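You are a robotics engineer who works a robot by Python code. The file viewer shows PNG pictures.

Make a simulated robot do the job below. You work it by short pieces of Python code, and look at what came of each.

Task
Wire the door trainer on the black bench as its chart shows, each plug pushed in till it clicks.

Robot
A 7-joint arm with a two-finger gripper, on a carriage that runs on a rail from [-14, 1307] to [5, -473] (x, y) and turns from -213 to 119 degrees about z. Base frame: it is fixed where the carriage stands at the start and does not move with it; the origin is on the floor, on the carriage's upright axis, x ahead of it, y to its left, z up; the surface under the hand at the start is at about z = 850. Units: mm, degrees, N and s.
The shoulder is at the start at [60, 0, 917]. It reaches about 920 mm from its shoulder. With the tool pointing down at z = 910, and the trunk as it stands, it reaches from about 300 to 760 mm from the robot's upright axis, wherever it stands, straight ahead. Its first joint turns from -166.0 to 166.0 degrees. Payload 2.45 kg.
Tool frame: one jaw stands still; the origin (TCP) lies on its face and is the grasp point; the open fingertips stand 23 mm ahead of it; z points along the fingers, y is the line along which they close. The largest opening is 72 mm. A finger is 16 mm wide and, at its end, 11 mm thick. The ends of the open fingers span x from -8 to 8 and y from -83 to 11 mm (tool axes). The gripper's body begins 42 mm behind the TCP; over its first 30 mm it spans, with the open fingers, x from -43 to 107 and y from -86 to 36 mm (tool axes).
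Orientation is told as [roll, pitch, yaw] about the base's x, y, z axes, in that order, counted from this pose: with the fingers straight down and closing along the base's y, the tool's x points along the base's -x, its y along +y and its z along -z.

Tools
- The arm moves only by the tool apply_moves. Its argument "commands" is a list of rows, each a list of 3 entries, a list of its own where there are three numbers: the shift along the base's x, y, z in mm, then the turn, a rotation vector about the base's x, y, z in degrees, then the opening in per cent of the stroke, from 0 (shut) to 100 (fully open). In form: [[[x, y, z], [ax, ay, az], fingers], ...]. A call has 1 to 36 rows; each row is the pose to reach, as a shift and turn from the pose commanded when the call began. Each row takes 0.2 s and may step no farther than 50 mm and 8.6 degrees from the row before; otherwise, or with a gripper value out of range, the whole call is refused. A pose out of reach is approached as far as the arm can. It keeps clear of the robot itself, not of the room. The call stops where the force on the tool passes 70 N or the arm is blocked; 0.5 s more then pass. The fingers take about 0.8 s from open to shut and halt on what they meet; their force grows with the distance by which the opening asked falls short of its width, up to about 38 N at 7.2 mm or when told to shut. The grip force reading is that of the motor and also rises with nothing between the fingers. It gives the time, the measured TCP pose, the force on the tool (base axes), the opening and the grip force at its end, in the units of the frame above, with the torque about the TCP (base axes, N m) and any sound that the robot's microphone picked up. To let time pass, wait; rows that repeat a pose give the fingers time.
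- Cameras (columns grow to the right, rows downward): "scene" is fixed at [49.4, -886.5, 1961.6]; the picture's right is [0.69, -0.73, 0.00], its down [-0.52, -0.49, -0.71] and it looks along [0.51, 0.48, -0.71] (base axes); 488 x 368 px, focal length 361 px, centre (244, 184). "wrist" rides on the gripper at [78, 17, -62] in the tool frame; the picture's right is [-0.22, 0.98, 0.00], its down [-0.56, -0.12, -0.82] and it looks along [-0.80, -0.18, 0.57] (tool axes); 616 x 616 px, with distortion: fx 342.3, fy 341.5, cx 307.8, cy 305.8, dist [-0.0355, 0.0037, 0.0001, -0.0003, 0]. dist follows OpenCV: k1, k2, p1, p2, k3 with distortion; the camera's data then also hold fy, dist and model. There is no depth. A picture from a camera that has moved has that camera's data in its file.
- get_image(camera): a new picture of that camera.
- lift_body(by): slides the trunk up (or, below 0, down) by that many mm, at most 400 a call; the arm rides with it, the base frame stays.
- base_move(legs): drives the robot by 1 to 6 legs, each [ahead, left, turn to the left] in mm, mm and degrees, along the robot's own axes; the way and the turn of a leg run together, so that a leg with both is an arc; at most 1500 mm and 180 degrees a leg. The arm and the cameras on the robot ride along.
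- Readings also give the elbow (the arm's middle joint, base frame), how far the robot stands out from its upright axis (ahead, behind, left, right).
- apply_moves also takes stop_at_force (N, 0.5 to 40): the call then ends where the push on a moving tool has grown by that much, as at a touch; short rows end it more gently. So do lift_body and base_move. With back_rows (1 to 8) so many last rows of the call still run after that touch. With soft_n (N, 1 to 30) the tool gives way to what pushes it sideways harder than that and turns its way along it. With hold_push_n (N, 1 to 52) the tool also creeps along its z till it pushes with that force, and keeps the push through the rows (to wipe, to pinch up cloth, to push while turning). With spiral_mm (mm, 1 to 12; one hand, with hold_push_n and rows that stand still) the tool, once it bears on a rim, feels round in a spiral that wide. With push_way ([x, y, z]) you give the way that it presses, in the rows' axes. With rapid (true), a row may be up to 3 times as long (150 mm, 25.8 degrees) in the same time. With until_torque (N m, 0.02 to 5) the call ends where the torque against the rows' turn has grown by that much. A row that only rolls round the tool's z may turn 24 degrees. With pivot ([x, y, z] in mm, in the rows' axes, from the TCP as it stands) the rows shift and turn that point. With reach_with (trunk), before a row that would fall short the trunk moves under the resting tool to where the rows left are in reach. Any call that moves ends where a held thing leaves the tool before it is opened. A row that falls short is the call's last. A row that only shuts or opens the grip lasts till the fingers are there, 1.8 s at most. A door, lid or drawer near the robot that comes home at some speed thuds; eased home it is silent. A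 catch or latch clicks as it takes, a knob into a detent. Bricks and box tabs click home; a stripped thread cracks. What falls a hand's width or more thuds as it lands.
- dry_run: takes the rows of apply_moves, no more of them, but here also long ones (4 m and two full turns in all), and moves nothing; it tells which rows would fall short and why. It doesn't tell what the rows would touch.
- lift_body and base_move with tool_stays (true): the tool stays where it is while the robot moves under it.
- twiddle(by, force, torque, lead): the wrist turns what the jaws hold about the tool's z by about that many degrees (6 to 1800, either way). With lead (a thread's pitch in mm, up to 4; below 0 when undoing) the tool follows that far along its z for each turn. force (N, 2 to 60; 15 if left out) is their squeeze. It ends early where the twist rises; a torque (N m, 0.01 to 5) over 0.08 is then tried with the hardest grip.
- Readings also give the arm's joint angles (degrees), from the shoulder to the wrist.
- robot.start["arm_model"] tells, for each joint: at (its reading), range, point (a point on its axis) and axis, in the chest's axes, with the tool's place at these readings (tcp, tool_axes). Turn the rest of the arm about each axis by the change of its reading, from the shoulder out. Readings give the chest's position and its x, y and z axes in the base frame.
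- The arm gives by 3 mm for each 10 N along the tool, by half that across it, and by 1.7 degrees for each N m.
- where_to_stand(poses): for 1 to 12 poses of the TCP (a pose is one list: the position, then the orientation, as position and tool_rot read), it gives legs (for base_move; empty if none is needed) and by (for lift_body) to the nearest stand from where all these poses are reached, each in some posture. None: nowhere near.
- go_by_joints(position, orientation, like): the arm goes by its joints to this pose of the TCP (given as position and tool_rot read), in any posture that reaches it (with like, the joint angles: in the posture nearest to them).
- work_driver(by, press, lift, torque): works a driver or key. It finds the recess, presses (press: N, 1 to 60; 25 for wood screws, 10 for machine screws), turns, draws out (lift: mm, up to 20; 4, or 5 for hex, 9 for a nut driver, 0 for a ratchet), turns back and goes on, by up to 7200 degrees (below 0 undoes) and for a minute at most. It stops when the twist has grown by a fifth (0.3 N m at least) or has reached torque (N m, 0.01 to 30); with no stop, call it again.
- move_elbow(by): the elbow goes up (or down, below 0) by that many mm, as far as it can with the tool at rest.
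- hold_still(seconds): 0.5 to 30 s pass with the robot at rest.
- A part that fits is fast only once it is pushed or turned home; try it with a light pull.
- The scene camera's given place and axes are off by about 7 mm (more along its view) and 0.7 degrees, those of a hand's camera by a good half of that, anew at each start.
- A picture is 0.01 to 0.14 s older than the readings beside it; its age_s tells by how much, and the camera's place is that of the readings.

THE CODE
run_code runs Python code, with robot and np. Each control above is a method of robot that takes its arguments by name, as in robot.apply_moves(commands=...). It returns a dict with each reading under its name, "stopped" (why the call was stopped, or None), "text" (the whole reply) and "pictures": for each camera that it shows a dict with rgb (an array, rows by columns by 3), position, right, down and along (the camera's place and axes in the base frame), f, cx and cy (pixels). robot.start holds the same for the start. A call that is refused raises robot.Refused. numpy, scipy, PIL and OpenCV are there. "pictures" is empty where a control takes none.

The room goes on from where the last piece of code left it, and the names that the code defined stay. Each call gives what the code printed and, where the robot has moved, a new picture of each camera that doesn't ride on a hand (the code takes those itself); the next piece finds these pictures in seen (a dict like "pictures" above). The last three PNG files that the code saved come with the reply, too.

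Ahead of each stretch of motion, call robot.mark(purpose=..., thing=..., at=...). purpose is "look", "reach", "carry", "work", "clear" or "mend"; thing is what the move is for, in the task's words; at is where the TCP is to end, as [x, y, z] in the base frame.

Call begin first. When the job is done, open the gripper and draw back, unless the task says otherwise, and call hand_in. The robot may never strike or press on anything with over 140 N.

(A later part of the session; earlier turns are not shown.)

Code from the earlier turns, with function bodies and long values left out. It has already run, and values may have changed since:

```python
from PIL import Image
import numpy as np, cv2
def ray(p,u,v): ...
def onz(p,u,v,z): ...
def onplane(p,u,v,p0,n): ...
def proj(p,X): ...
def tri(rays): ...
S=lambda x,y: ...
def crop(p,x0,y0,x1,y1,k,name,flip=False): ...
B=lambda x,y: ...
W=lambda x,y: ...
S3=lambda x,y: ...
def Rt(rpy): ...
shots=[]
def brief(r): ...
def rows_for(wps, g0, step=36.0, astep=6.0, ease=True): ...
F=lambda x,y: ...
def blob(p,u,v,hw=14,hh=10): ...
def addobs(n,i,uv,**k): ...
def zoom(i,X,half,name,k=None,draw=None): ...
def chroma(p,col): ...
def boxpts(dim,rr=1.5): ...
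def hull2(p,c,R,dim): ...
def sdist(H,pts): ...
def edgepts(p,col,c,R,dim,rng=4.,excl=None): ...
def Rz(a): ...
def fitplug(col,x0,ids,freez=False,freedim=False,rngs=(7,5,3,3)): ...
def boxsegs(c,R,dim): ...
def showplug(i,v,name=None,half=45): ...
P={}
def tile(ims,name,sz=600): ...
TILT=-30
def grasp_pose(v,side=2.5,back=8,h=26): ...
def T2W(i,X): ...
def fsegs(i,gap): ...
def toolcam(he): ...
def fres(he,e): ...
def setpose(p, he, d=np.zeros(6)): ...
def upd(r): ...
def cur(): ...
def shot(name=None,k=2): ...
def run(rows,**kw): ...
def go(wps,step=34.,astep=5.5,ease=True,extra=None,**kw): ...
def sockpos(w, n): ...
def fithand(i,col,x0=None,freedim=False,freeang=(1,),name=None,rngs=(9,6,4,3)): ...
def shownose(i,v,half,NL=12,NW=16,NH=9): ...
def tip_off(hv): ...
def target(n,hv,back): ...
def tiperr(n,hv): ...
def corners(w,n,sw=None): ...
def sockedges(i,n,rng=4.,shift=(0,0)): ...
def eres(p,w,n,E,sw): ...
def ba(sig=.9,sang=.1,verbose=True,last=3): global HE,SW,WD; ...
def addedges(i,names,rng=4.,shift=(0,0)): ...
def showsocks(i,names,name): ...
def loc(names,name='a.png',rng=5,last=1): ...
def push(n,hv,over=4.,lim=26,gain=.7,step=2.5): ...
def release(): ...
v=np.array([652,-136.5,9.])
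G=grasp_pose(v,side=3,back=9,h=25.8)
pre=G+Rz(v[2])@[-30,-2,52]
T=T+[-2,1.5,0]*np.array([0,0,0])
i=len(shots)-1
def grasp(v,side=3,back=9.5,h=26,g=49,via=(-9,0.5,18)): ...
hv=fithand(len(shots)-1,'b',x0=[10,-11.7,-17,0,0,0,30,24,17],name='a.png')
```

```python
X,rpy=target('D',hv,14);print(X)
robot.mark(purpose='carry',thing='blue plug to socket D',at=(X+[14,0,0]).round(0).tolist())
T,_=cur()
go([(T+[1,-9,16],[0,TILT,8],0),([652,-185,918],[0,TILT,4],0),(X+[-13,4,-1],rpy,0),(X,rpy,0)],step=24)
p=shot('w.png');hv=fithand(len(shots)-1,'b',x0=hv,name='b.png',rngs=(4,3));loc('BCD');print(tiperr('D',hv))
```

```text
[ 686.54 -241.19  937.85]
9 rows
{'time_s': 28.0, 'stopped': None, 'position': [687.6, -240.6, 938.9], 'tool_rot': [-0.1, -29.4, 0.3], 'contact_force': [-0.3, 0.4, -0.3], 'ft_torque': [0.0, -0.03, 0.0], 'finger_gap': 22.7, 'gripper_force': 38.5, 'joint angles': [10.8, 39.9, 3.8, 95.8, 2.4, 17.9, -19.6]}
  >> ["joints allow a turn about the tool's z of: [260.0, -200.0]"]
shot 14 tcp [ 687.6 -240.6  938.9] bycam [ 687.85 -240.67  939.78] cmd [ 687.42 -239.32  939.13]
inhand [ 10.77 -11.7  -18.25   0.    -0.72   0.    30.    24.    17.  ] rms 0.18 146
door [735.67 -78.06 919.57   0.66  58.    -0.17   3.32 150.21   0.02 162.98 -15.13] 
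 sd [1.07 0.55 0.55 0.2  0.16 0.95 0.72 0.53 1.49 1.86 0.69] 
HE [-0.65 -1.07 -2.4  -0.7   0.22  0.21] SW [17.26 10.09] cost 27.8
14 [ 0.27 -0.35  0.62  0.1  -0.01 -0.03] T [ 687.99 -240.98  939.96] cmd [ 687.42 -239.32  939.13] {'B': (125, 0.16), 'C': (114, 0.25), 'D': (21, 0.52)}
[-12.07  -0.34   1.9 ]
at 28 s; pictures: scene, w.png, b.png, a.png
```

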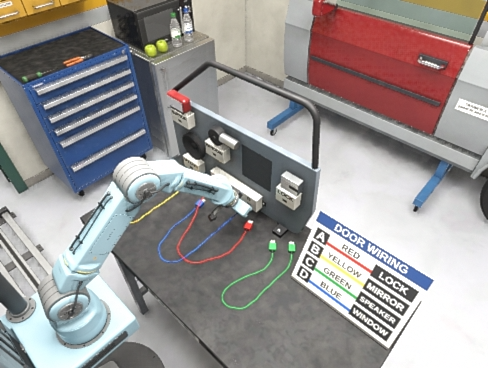

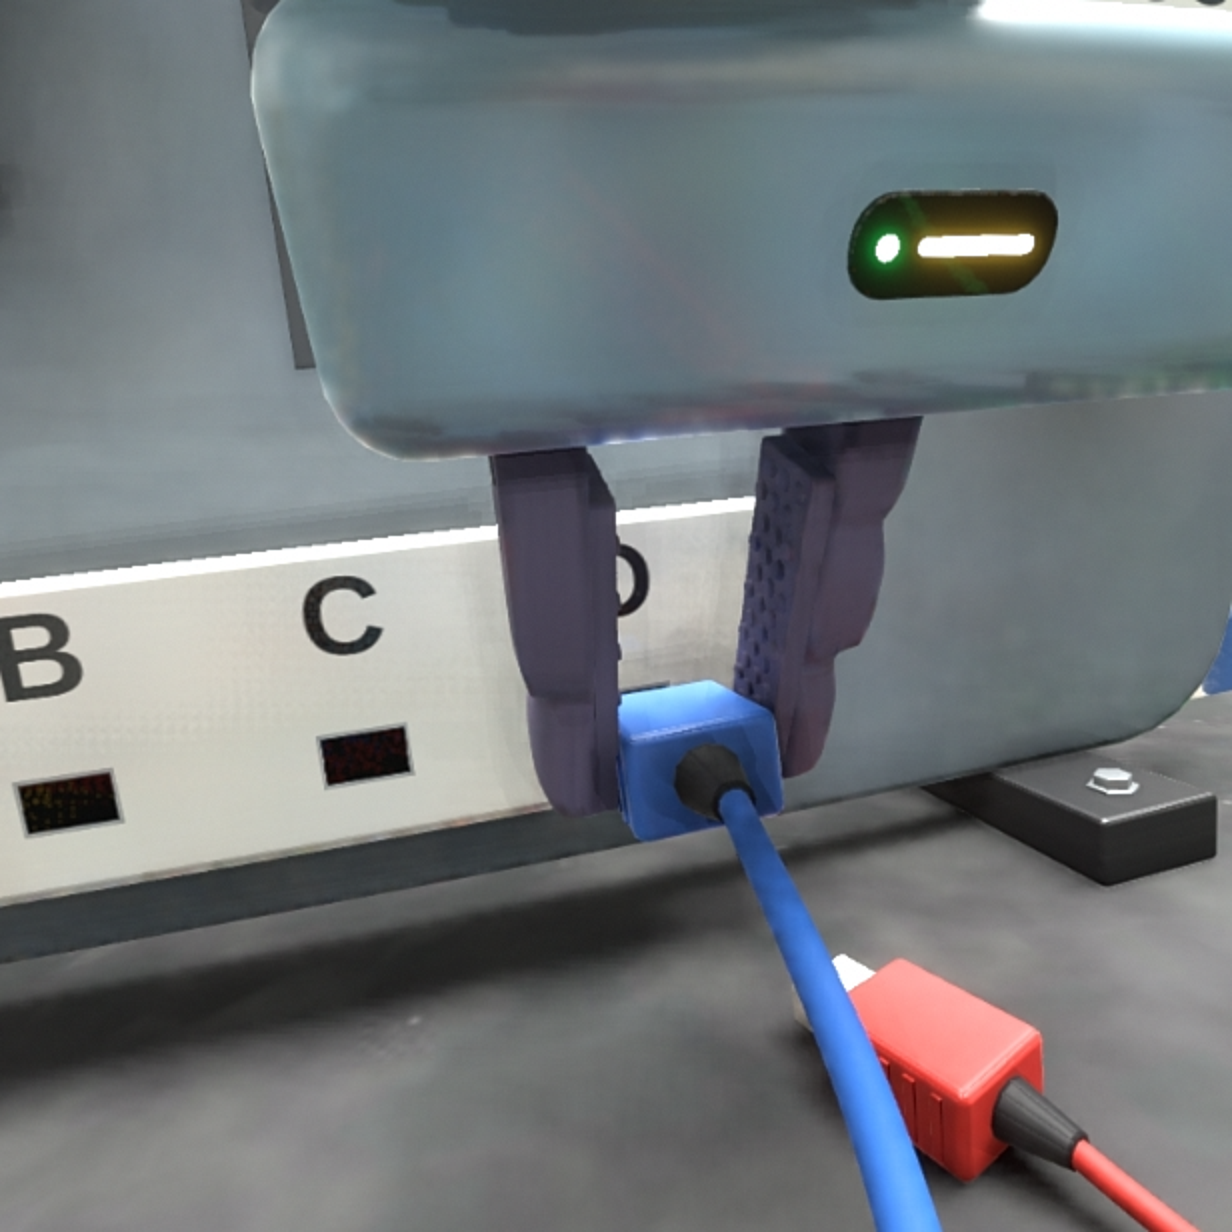

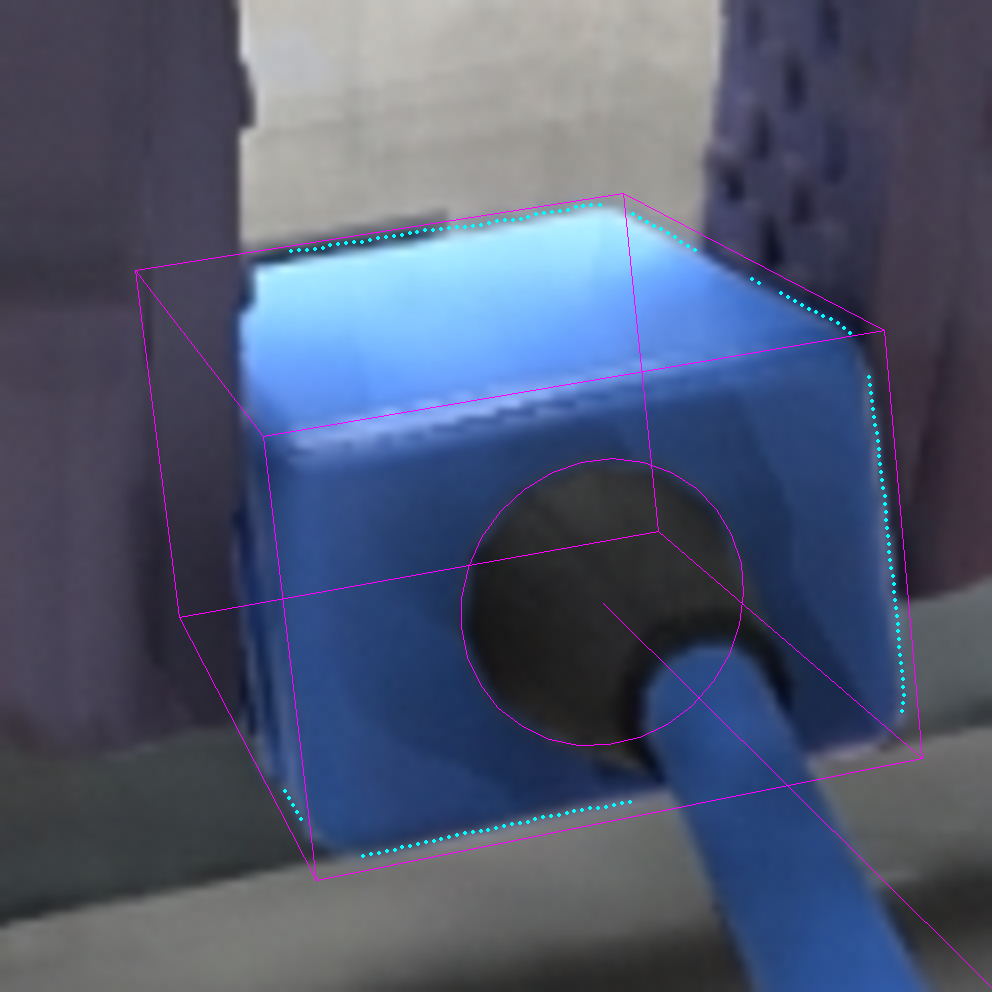

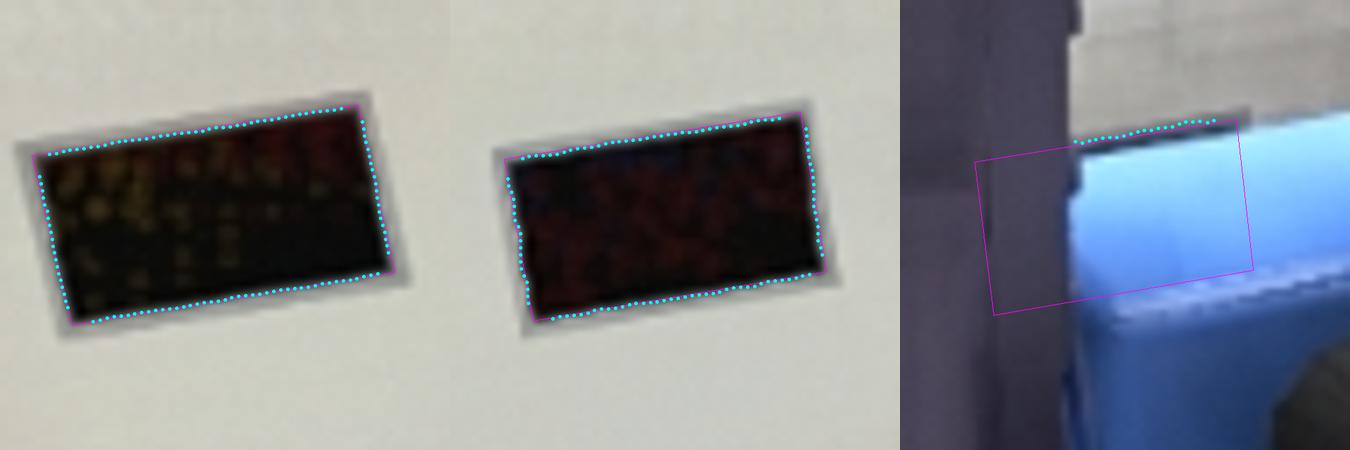

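```python
def closein(n,hv,names,stand=3.,gain=1.):
    e=tiperr(n,hv);d=Rz(WD[3])@((np.array([-stand,0,0])-e)*[1,gain,gain])
    run([[(d*[.5,.8,.8]).tolist(),[0,0,0],0],[d.tolist(),[0,0,0],0]])
    shot();loc(names);e=tiperr(n,hv);print('tip',e);return e
robot.mark(purpose='work',thing='blue plug into socket D',at=[711,-241,938])
e=closein('D',hv,'BC')
if np.abs(e[1:]).max()<1.3:
    r=push('D',hv);shot('w.png');loc('BC');print(tiperr('D',hv))
```

```text
2 rows
{'time_s': 28.8, 'stopped': None, 'position': [696.8, -240.6, 938.2], 'tool_rot': [-0.1, -29.3, 0.4], 'contact_force': [-0.1, 0.8, 0.0], 'ft_torque': [0.0, 0.0, -0.04], 'finger_gap': 22.7, 'gripper_force': 38.2, 'joint angles': [10.2, 41.0, 3.4, 93.8, 2.1, 18.7, -19.5]}
  >> ["joints allow a turn about the tool's z of: [250.0, -200.0]"]
shot 15 tcp [ 696.8 -240.6  938.2] bycam [ 696.16 -239.87  937.32] cmd [ 696.49 -238.87  937.23]
door [735.62 -78.1  919.6    0.65  58.01  -0.23   3.28 150.2    0.02 162.92 -15.13] 
 sd [1.06 0.55 0.54 0.19 0.16 0.95 0.72 0.53 1.49 1.86 0.69] 
HE [-0.63 -1.02 -2.4  -0.69  0.21  0.22] SW [17.25 10.08] cost 29.3
15 [ 0.45  0.33 -0.08 -0.   -0.   -0.01] T [ 696.93 -239.91  937.68] cmd [ 696.49 -238.87  937.23] {'B': (104, 0.19), 'C': (123, 0.18)}
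tip [-3.06  0.71 -0.41]
8 rows
{'time_s': 30.9, 'stopped': None, 'position': [712.2, -240.5, 937.8], 'tool_rot': [-0.1, -29.0, 0.0], 'contact_force': [-9.9, 0.0, 1.9], 'ft_torque': [-0.01, 0.11, -0.1], 'finger_gap': 22.7, 'gripper_force': 38.6, 'joint angles': [9.3, 42.9, 2.5, 89.6, 1.3, 21.9, -19.5]}
  >> ["joints allow a turn about the tool's z of: [250.0, -200.0]", 'heard: snap']
shot 16 tcp [ 712.2 -240.5  937.8] bycam [ 712.36 -239.71  938.89] cmd [ 715.55 -239.15  937.51]
door [735.6  -78.05 919.56   0.68  57.99  -0.19   3.3  150.19   0.02 162.87 -15.12] 
 sd [1.05 0.54 0.53 0.19 0.15 0.94 0.72 0.53 1.49 1.85 0.68] 
HE [-0.65 -1.07 -2.39 -0.7   0.22  0.2 ] SW [17.24 10.07] cost 30.6
16 [-0.3  -0.39  0.26  0.01 -0.   -0.  ] T [ 711.98 -240.49  938.61] cmd [ 715.55 -239.15  937.51] {'B': (51, 0.22), 'C': (139, 0.17)}
[11.75 -0.36  0.35]
at 31 s; pictures: scene, w.png, a.png
```

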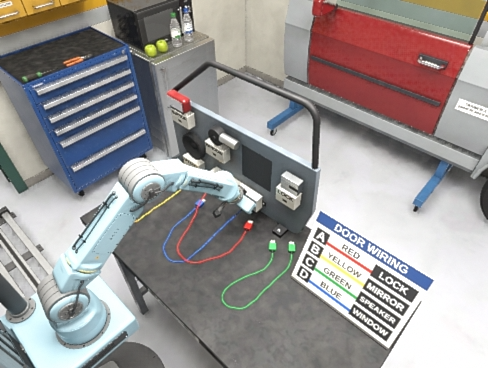

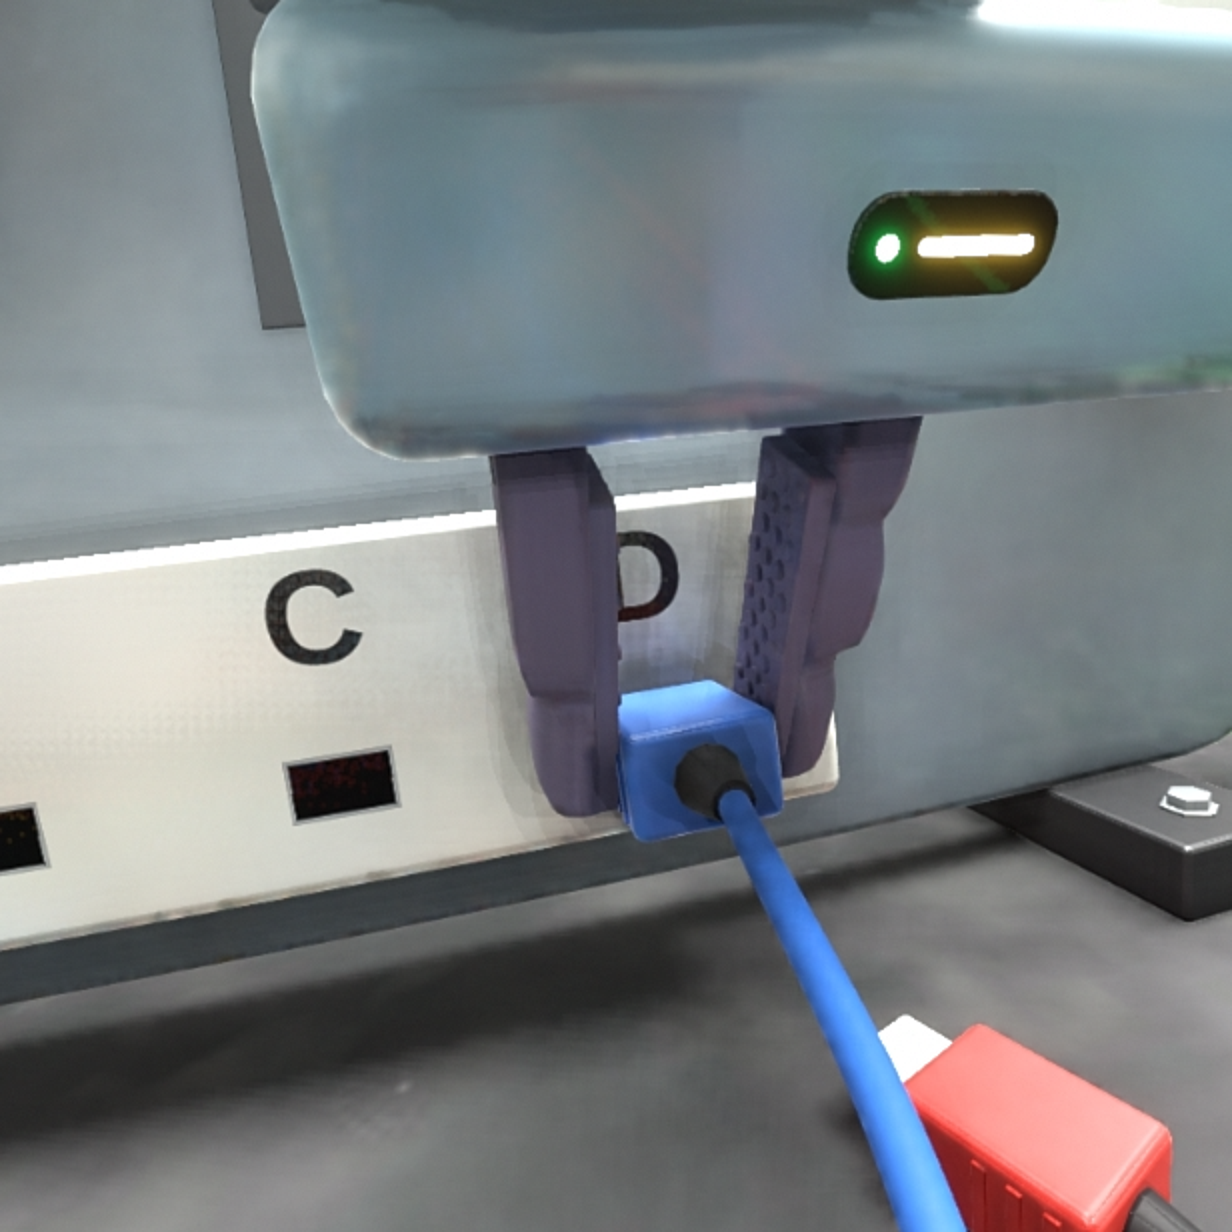

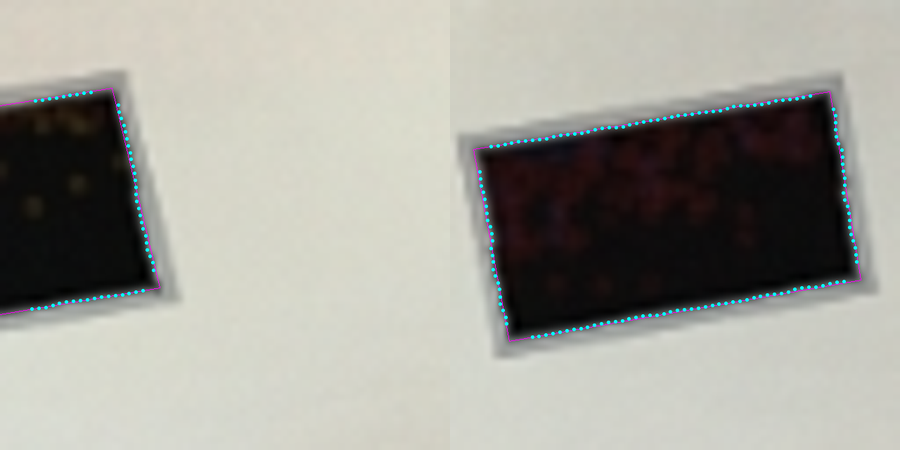

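```python
def release():
    return run([[[-2.5,0,0],[0,0,0],47],[[-3.5,1.5,0],[0,0,0],47]])
robot.mark(purpose='clear',thing='blue plug in socket D',at=[680,-238,968])
release()
v=np.array([675,45,-5.]);G=grasp_pose(v,side=3,back=9,h=26);pre=G+Rz(v[2])@[-36,0,50]
robot.mark(purpose='reach',thing='yellow plug',at=G.round(0).tolist())
T,_=cur()
go([(T+[-16,1,22],[0,TILT,.5],47),(T+[-45,30,42],[0,TILT,0],49),([645,-60,980],[0,TILT,-2],52),([632,45,962],[0,TILT,-4],54),(pre,[0,TILT,v[2]],54)],step=32)
p=shot('w.png')
def scene(name='c.png',box=(100,130,320,320),k=6):
    x0,y0,x1,y1=box;s=robot.get_image(camera='scene')['pictures']['scene']
    Image.fromarray(s['rgb'][y0:y1,x0:x1]).resize(((x1-x0)*k,(y1-y0)*k),Image.BICUBIC).save(name)
    return s
s=scene()
```

```text
2 rows
{'time_s': 31.5, 'stopped': None, 'position': [713.4, -239.4, 937.1], 'tool_rot': [-0.1, -29.0, 0.5], 'contact_force': [0.8, 1.0, 0.6], 'ft_torque': [-0.01, 0.0, -0.01], 'finger_gap': 33.6, 'gripper_force': 0.2, 'joint angles': [9.4, 43.0, 2.8, 89.6, 1.2, 21.7, -19.8]}
  >> ["joints allow a turn about the tool's z of: [250.0, -200.0]"]
15 rows
{'time_s': 35.0, 'stopped': None, 'position': [631.0, 65.2, 926.5], 'tool_rot': [0.1, -30.5, -4.8], 'contact_force': [0.1, 0.4, 0.0], 'ft_torque': [-0.02, 0.04, -0.02], 'finger_gap': 39.2, 'gripper_force': 0.1, 'joint angles': [-44.6, 43.0, -27.1, 99.0, 3.3, 17.5, 21.8]}
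  >> ["joints allow a turn about the tool's z of: [220.0, -250.0]"]
shot 17 tcp [631.   65.2 926.5] bycam [630.25  67.06 926.24] cmd [630.13  65.61 926.01]
at 35 s; pictures: scene, w.png, c.png
```

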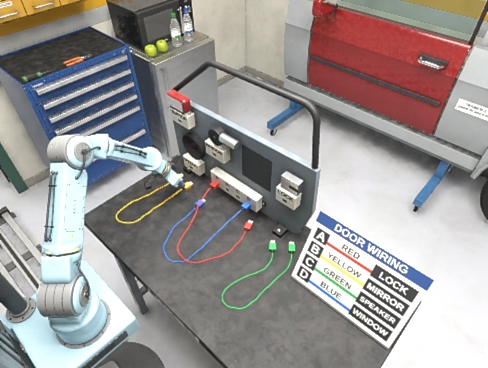

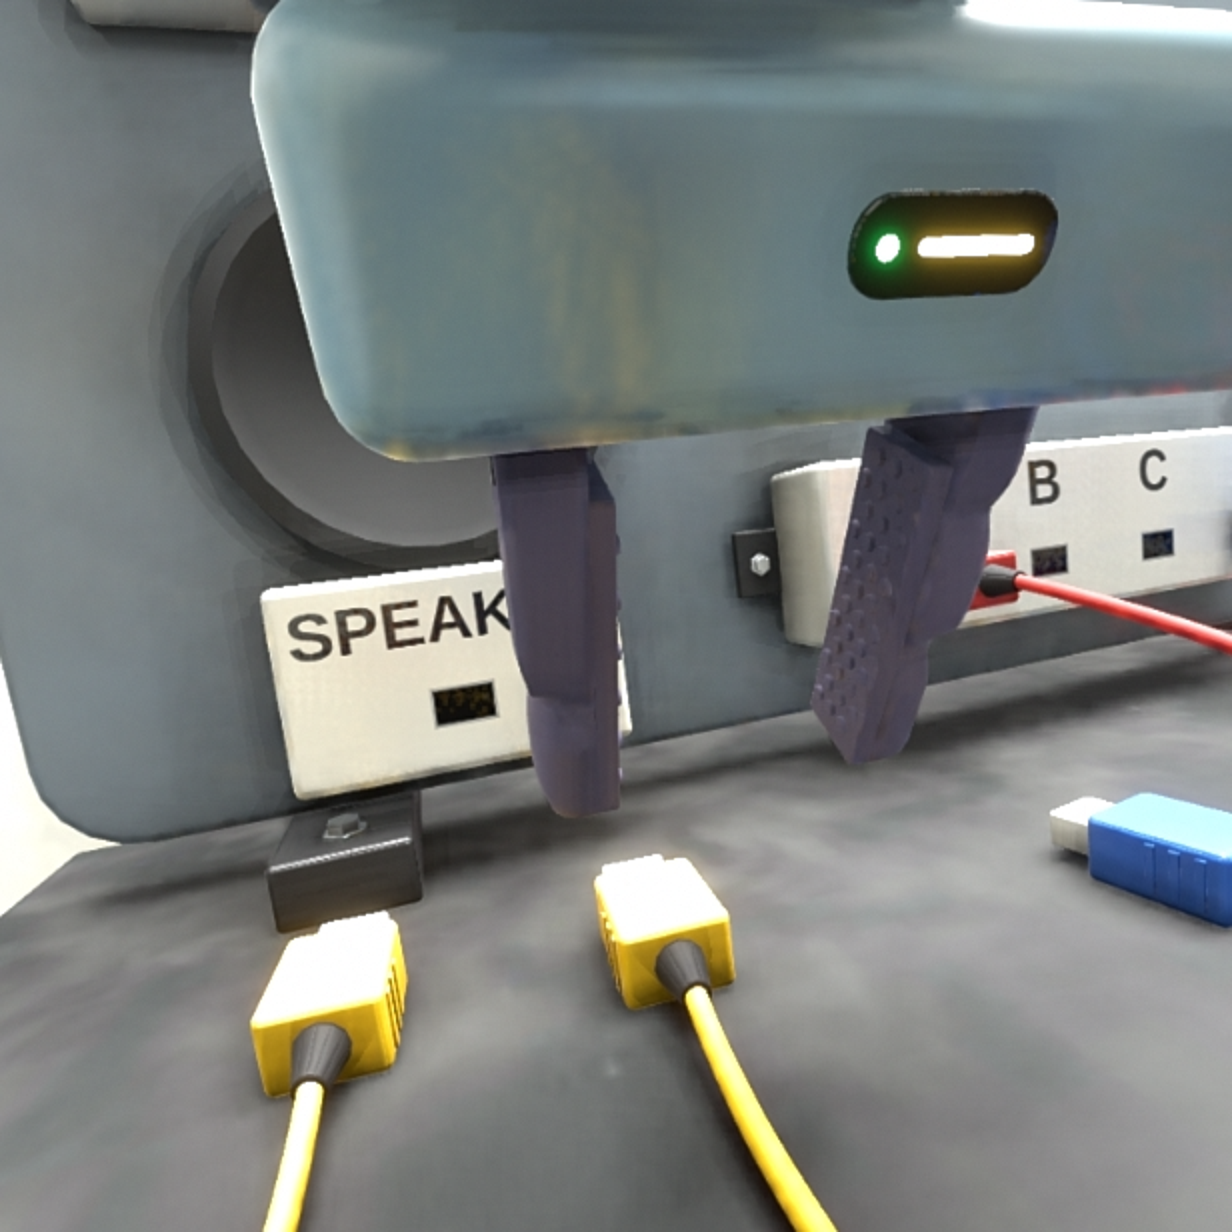

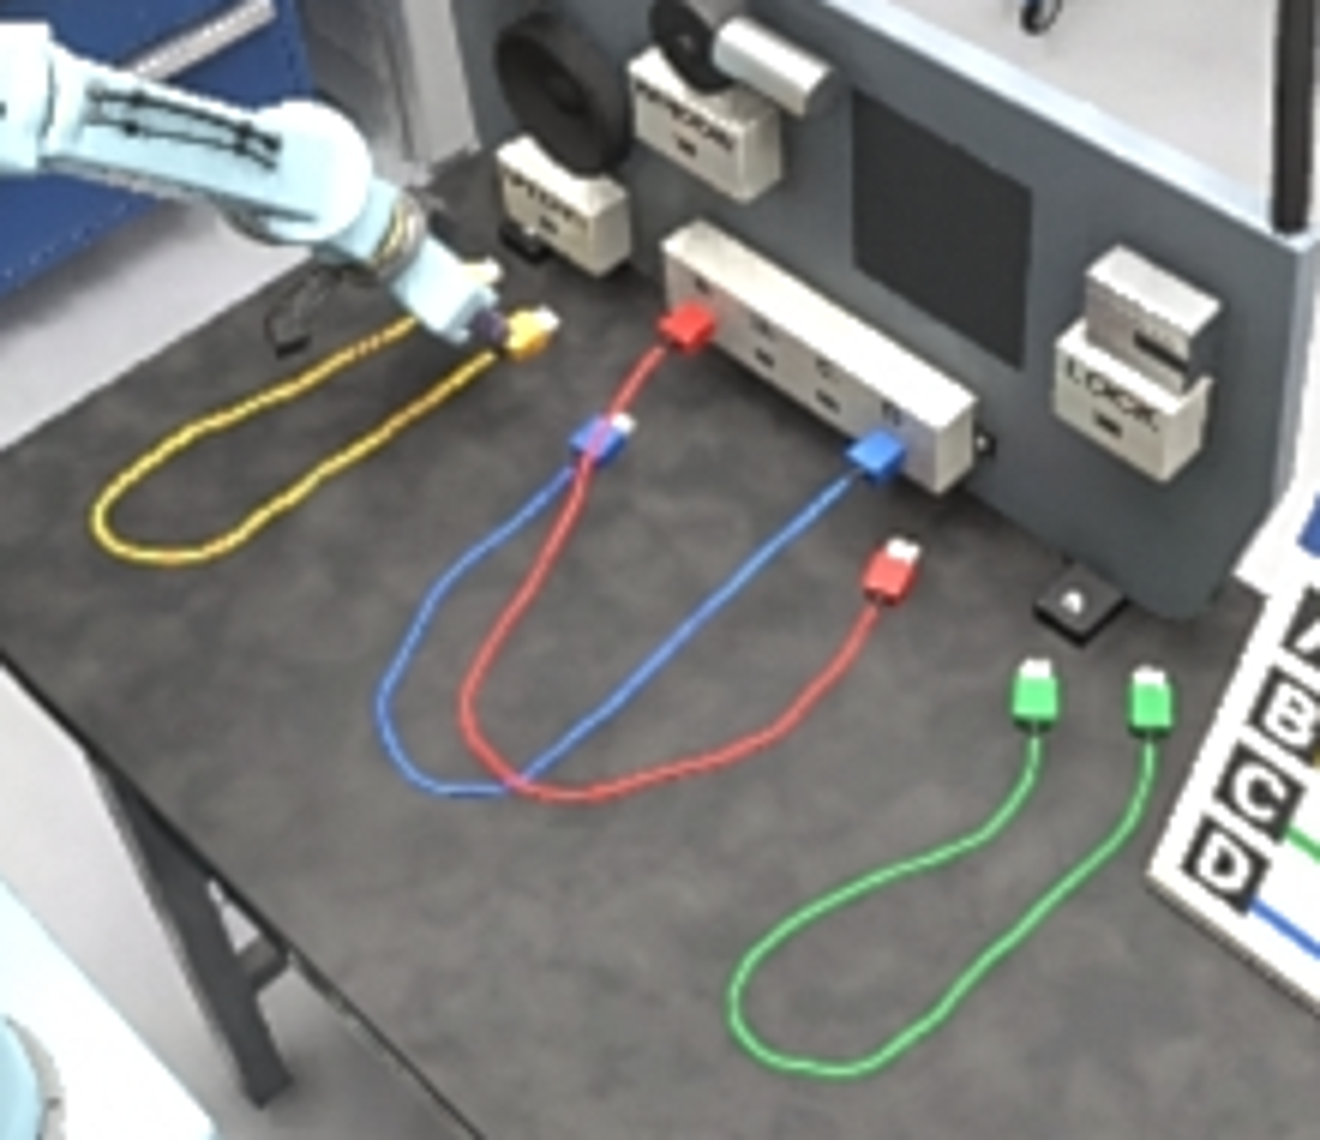

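```python
i=len(shots)-1
addobs('SPEAKER',i,F(464,703),hw=26,hh=19);addobs('C',i,F(1157,543),hw=13,hh=11);ba(verbose=False)
loc(['SPEAKER','B','C'],name='b.png',rng=3)
def chroma(p,col):
    a=p['rgb'].astype(float); r,g,b=a[...,0],a[...,1],a[...,2]
    if col=='Y': return np.maximum((r+g)/2-b,np.clip(r-185,0,70)*1.6)
    return {'r':r-(g+b)/2,'g':g-r,'b':b-r,'y':(r+g)/2-b}[col]
for n,q,yw in(('y2',(665,930),-5),('y1',(330,1005),-8)):
    c=onz(shots[i],*F(*q),858);fitplug('y',[c[0],c[1],yw],[i]);P[n]=fitplug('Y',[c[0],c[1],yw],[i])
tile([showplug(i,P['y2'],half=60),showplug(i,P['y1'],half=60)],'a.png')
```

```text
SPEAKER 17 [383.26 263.56] 525.4
C 17 [ 36.53 343.22] 196.5
door [735.88 -78.07 919.56   0.64  58.02  -0.22   3.27 150.23   0.07 162.98 -15.12] 
 sd [0.96 0.53 0.51 0.17 0.14 0.93 0.71 0.5  0.73 0.63 0.38] 
HE [-0.72 -1.03 -2.33 -0.69  0.22  0.24] SW [17.25 10.08] cost 31.5
17 [-0.5  -0.24 -0.37  0.01  0.01 -0.03] T [630.12  65.89 926.  ] cmd [630.13  65.61 926.01] {'SPEAKER': (77, 0.09), 'B': (42, 0.11), 'C': (38, 0.08)}
y [673.04  51.61  -3.4  849.6   30.    24.    17.  ] rms 0.38 [116]
Y [673.01  51.6   -3.58 849.6   30.    24.    17.  ] rms 0.39 [159]
y [677.6  121.09  -4.32 849.6   30.    24.    17.  ] rms 0.37 [127]
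Y [677.51 121.05  -4.04 849.6   30.    24.    17.  ] rms 0.51 [176]
at 35 s; pictures: b.png, a.png
```

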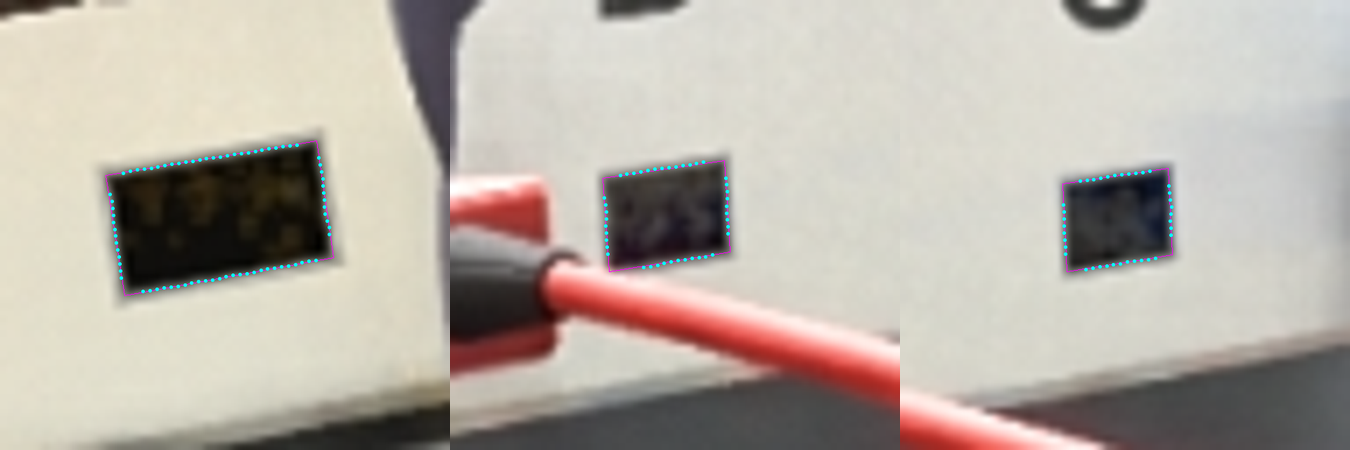

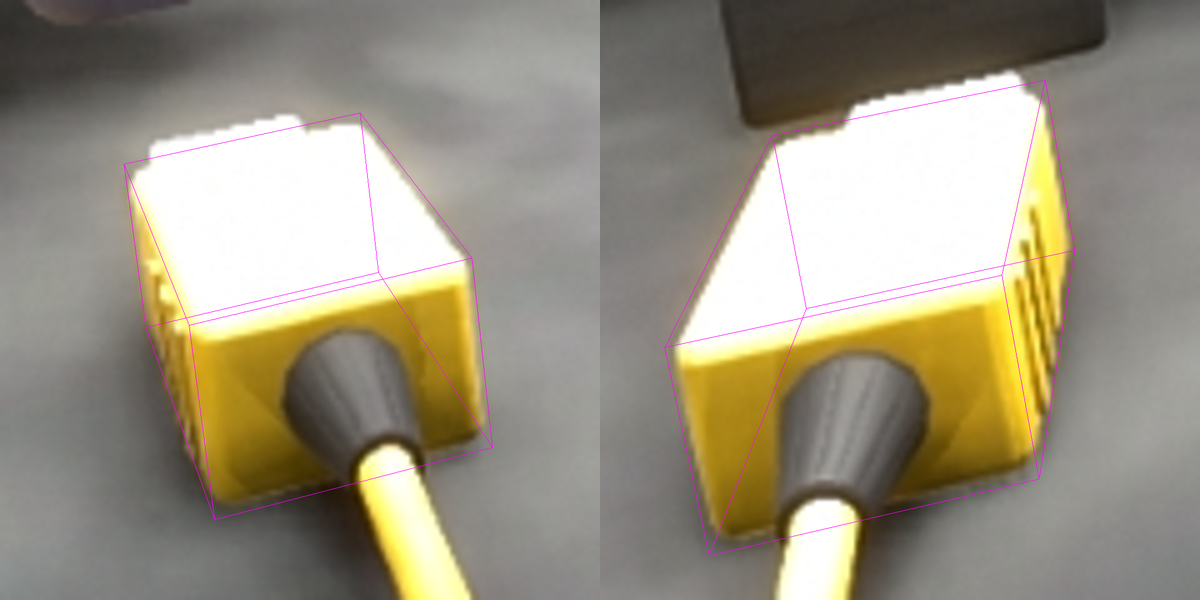

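```python
r=grasp(P['y2'])
p=shot('w0.png');hv=fithand(len(shots)-1,'y',x0=[10,-11.7,-17.5,0,0,0,30,24,17])
assert 21<r['finger_gap']<24.5
X,rpy=target('B',hv,14);print(X)
robot.mark(purpose='carry',thing='yellow plug to socket B',at=(X+[14,0,0]).round(0).tolist())
T,_=cur()
go([(T+[-2,-3,30],[0,TILT,-3],0),([655,10,958],[0,TILT,-2],0),([655,-70,972],[0,TILT,0],0),([664,-120,956],rpy,0),(X+[-9,0,1],rpy,0),(X,rpy,0)],step=26)
p=shot('w.png');hv=fithand(len(shots)-1,'y',x0=hv,name='b.png',rngs=(4,3));loc('BC');print(tiperr('B',hv))
```

```text
6 rows
{'time_s': 36.6, 'stopped': None, 'position': [663.8, 64.3, 875.2], 'tool_rot': [0.0, -29.7, -3.6], 'contact_force': [0.5, 0.2, 0.9], 'ft_torque': [-0.01, -0.01, 0.01], 'finger_gap': 36.0, 'gripper_force': 0.0, 'joint angles': [-38.9, 50.3, -22.3, 92.3, 4.3, 15.8, 20.0]}
  >> ["joints allow a turn about the tool's z of: [210.0, -250.0]"]
shot 18 tcp [663.8  64.3 875.2] bycam [664.58  67.18 876.12] cmd [664.47  66.88 875.61]
1 rows
{'time_s': 37.3, 'stopped': None, 'position': [663.9, 64.3, 875.2], 'tool_rot': [0.0, -29.7, -3.6], 'contact_force': [0.9, -0.4, -0.6], 'ft_torque': [-0.02, -0.02, -0.01], 'finger_gap': 22.7, 'gripper_force': 38.0, 'joint angles': [-38.9, 50.3, -22.3, 92.3, 4.3, 15.8, 20.0]}
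  >> ['mean force: [0.31, -0.01, -0.14]', "joints allow a turn about the tool's z of: [210.0, -250.0]"]
shot 19 tcp [663.9  64.3 875.2] bycam [664.58  67.18 876.02] cmd [664.47  66.88 875.61]
inhand [  8.94 -11.48 -18.04   0.     8.84   0.    30.    24.    17.  ] rms 0.64 108
[ 685.1  -125.17  937.27]
14 rows
{'time_s': 40.5, 'stopped': None, 'position': [683.0, -126.3, 936.5], 'tool_rot': [0.0, -34.7, 0.4], 'contact_force': [-0.1, 0.1, 0.3], 'ft_torque': [0.0, 0.04, 0.02], 'finger_gap': 22.7, 'gripper_force': 38.2, 'joint angles': [-7.6, 38.6, -4.7, 101.4, 2.7, 6.4, -1.4]}
  >> ["joints allow a turn about the tool's z of: [250.0, -230.0]"]
shot 20 tcp [ 683.  -126.3  936.5] bycam [ 684.02 -124.09  937.54] cmd [ 685.33 -124.03  937.27]
inhand [  8.62 -11.46 -18.41   0.    11.38   0.    30.    24.    17.  ] rms 0.82 118
door [735.79 -78.19 919.57   0.61  58.    -0.22   3.26 150.18   0.09 163.01 -15.13] 
 sd [0.96 0.52 0.5  0.17 0.14 0.93 0.71 0.5  0.73 0.63 0.38] 
HE [-0.72 -1.   -2.35 -0.68  0.22  0.24] SW [17.25 10.07] cost 32.6
20 [ 0.6   0.99 -0.03  0.   -0.    0.02] T [ 684.11 -124.21  936.99] cmd [ 685.33 -124.03  937.27] {'C': (72, 0.12)}
[-15.14   0.93  -1.25]
at 41 s; pictures: scene, w.png, b.png, a.png
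```

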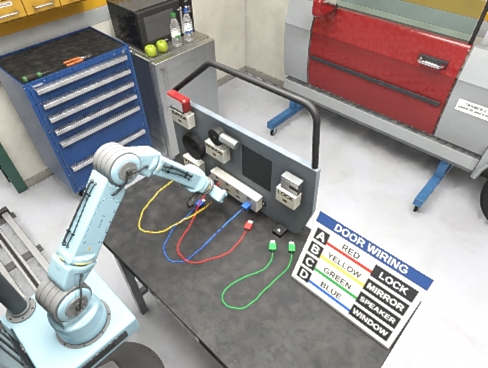

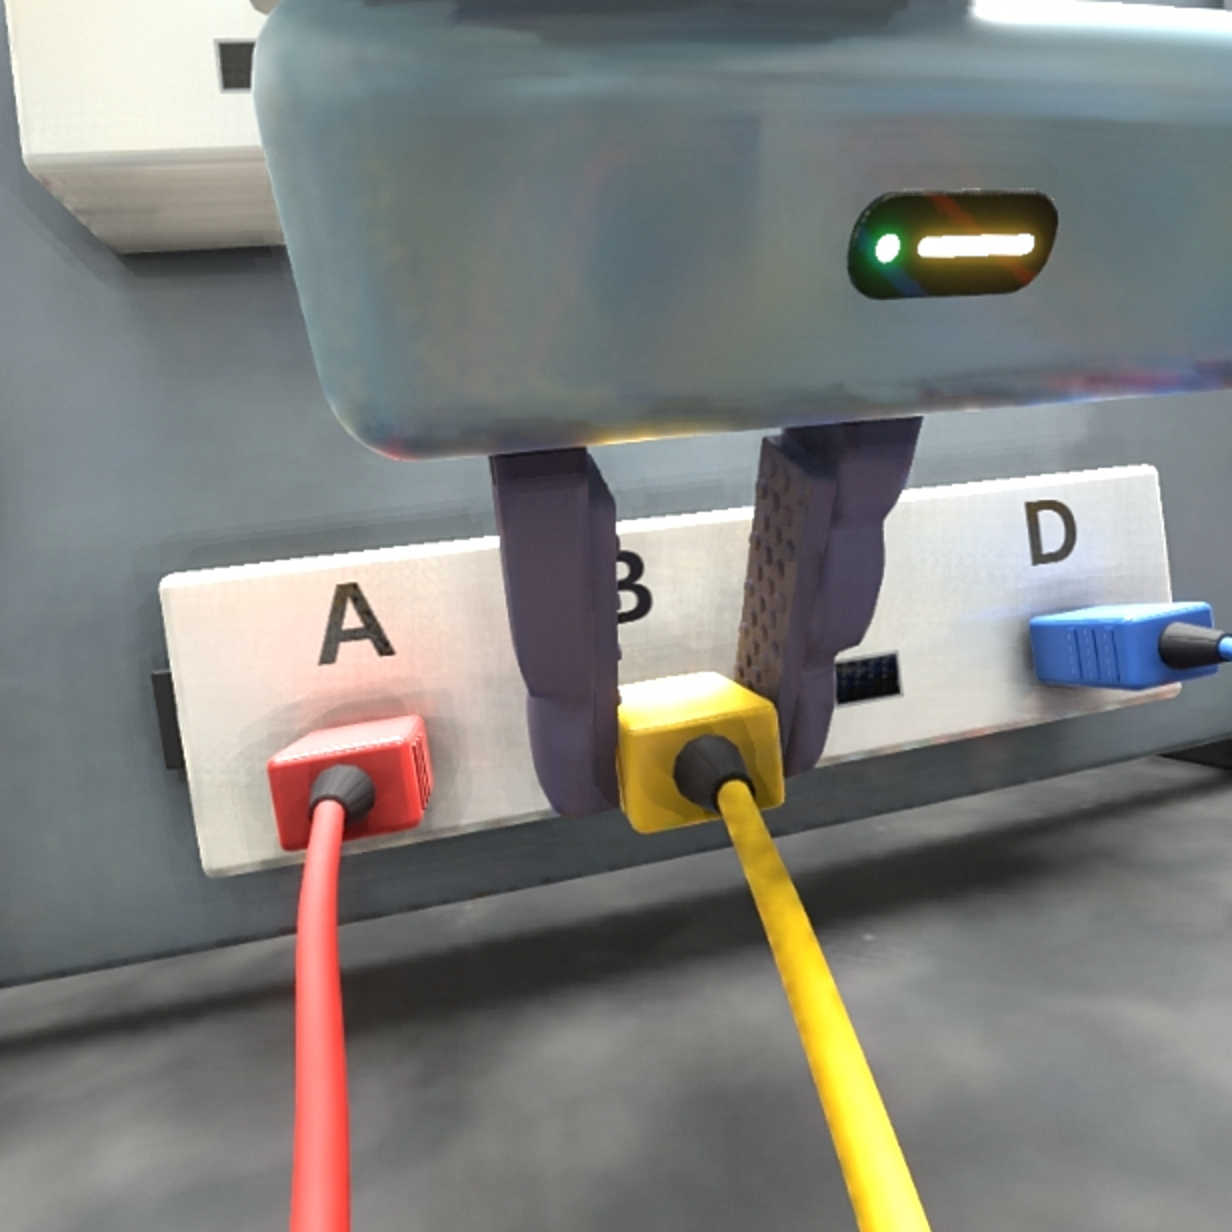

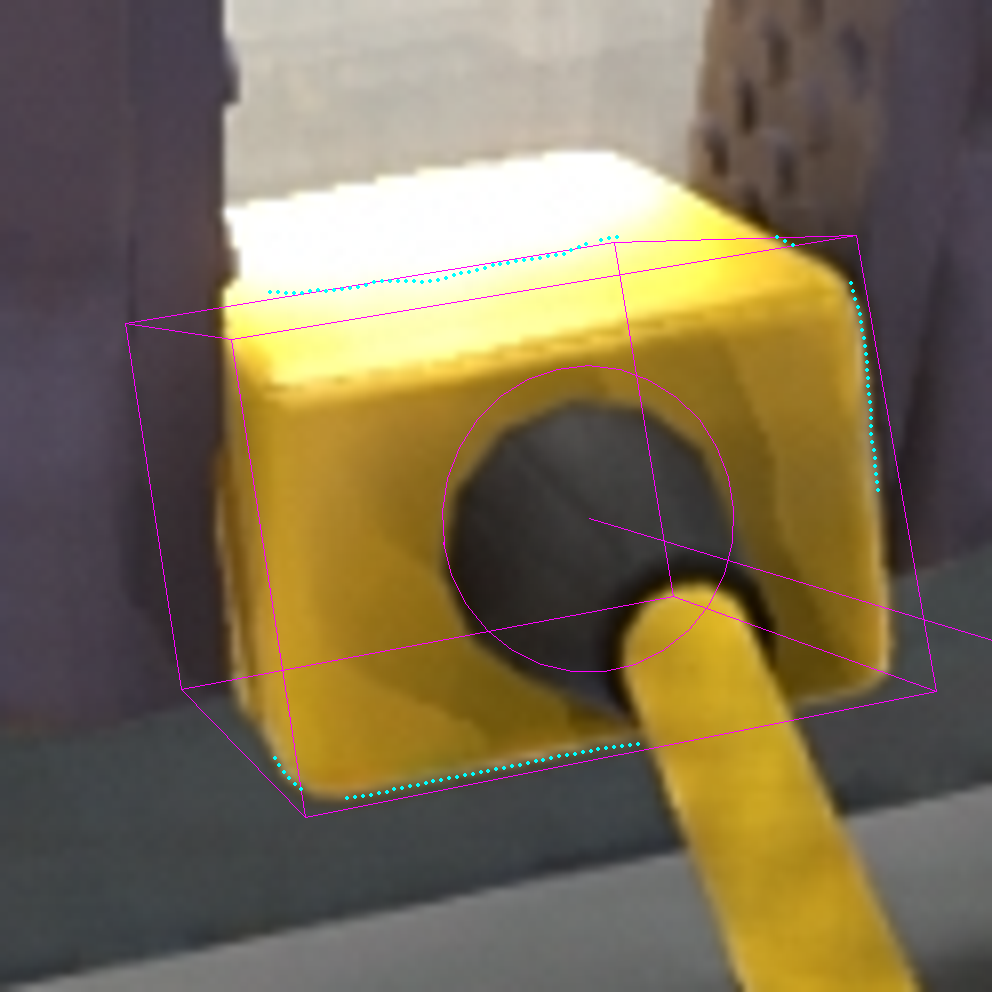

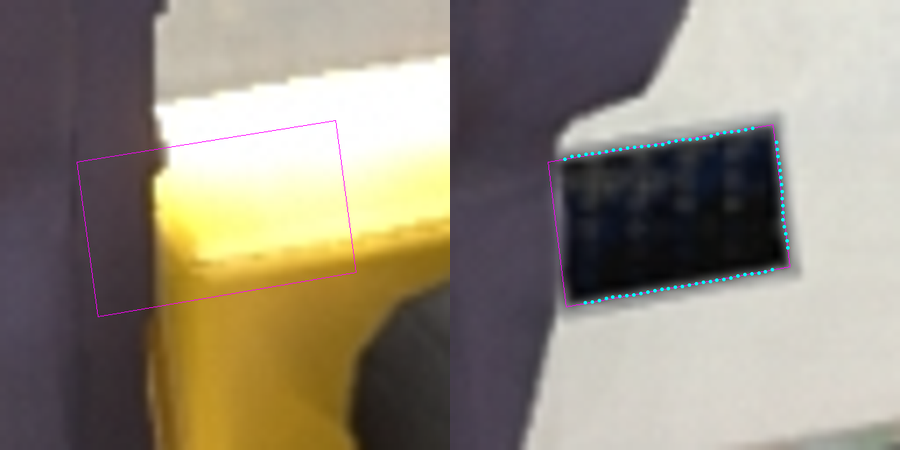

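```python
def chroma(p,col):
    a=p['rgb'].astype(float); r,g,b=a[...,0],a[...,1],a[...,2]
    if col=='Y': return np.maximum((r+g)/2-b,np.clip(r-185,0,70)*1.6)
    if col=='Z': return np.maximum((r+g)/2-b-10,np.clip(g-222,0,33)*3.)
    return {'r':r-(g+b)/2,'g':g-r,'b':b-r,'y':(r+g)/2-b}[col]
h0=[9.5,-11.6,-16.8,0,-.8,0,30,24,17]
fithand(19,'Y',x0=h0,name='a.png',rngs=(5,4,3));hv=fithand(20,'Z',x0=h0,name='b.png',rngs=(5,4,3))
loc(['C','WINDOW'],name='c.png');print(tiperr('B',hv))
```

```text
inhand [  9.46 -11.51 -16.51   0.    -0.33   0.    30.    24.    17.  ] rms 0.18 152
inhand [  9.71 -11.53 -16.47   0.    -0.43   0.    30.    24.    17.  ] rms 0.22 152
door [735.78 -78.17 919.56   0.61  58.01  -0.51   3.02 150.07   0.13 163.   -15.15] 
 sd [0.95 0.52 0.5  0.16 0.14 0.65 0.47 0.45 0.73 0.62 0.38] 
HE [-0.71 -0.99 -2.38 -0.68  0.23  0.24] SW [17.25 10.08] cost 33.1
20 [ 0.61  1.   -0.03 -0.01  0.01  0.02] T [ 684.12 -124.19  936.99] cmd [ 685.33 -124.03  937.27] {'C': (72, 0.11), 'WINDOW': (46, 0.18)}
[-14.28   0.86   4.1 ]
at 41 s; pictures: a.png, b.png, c.png
```

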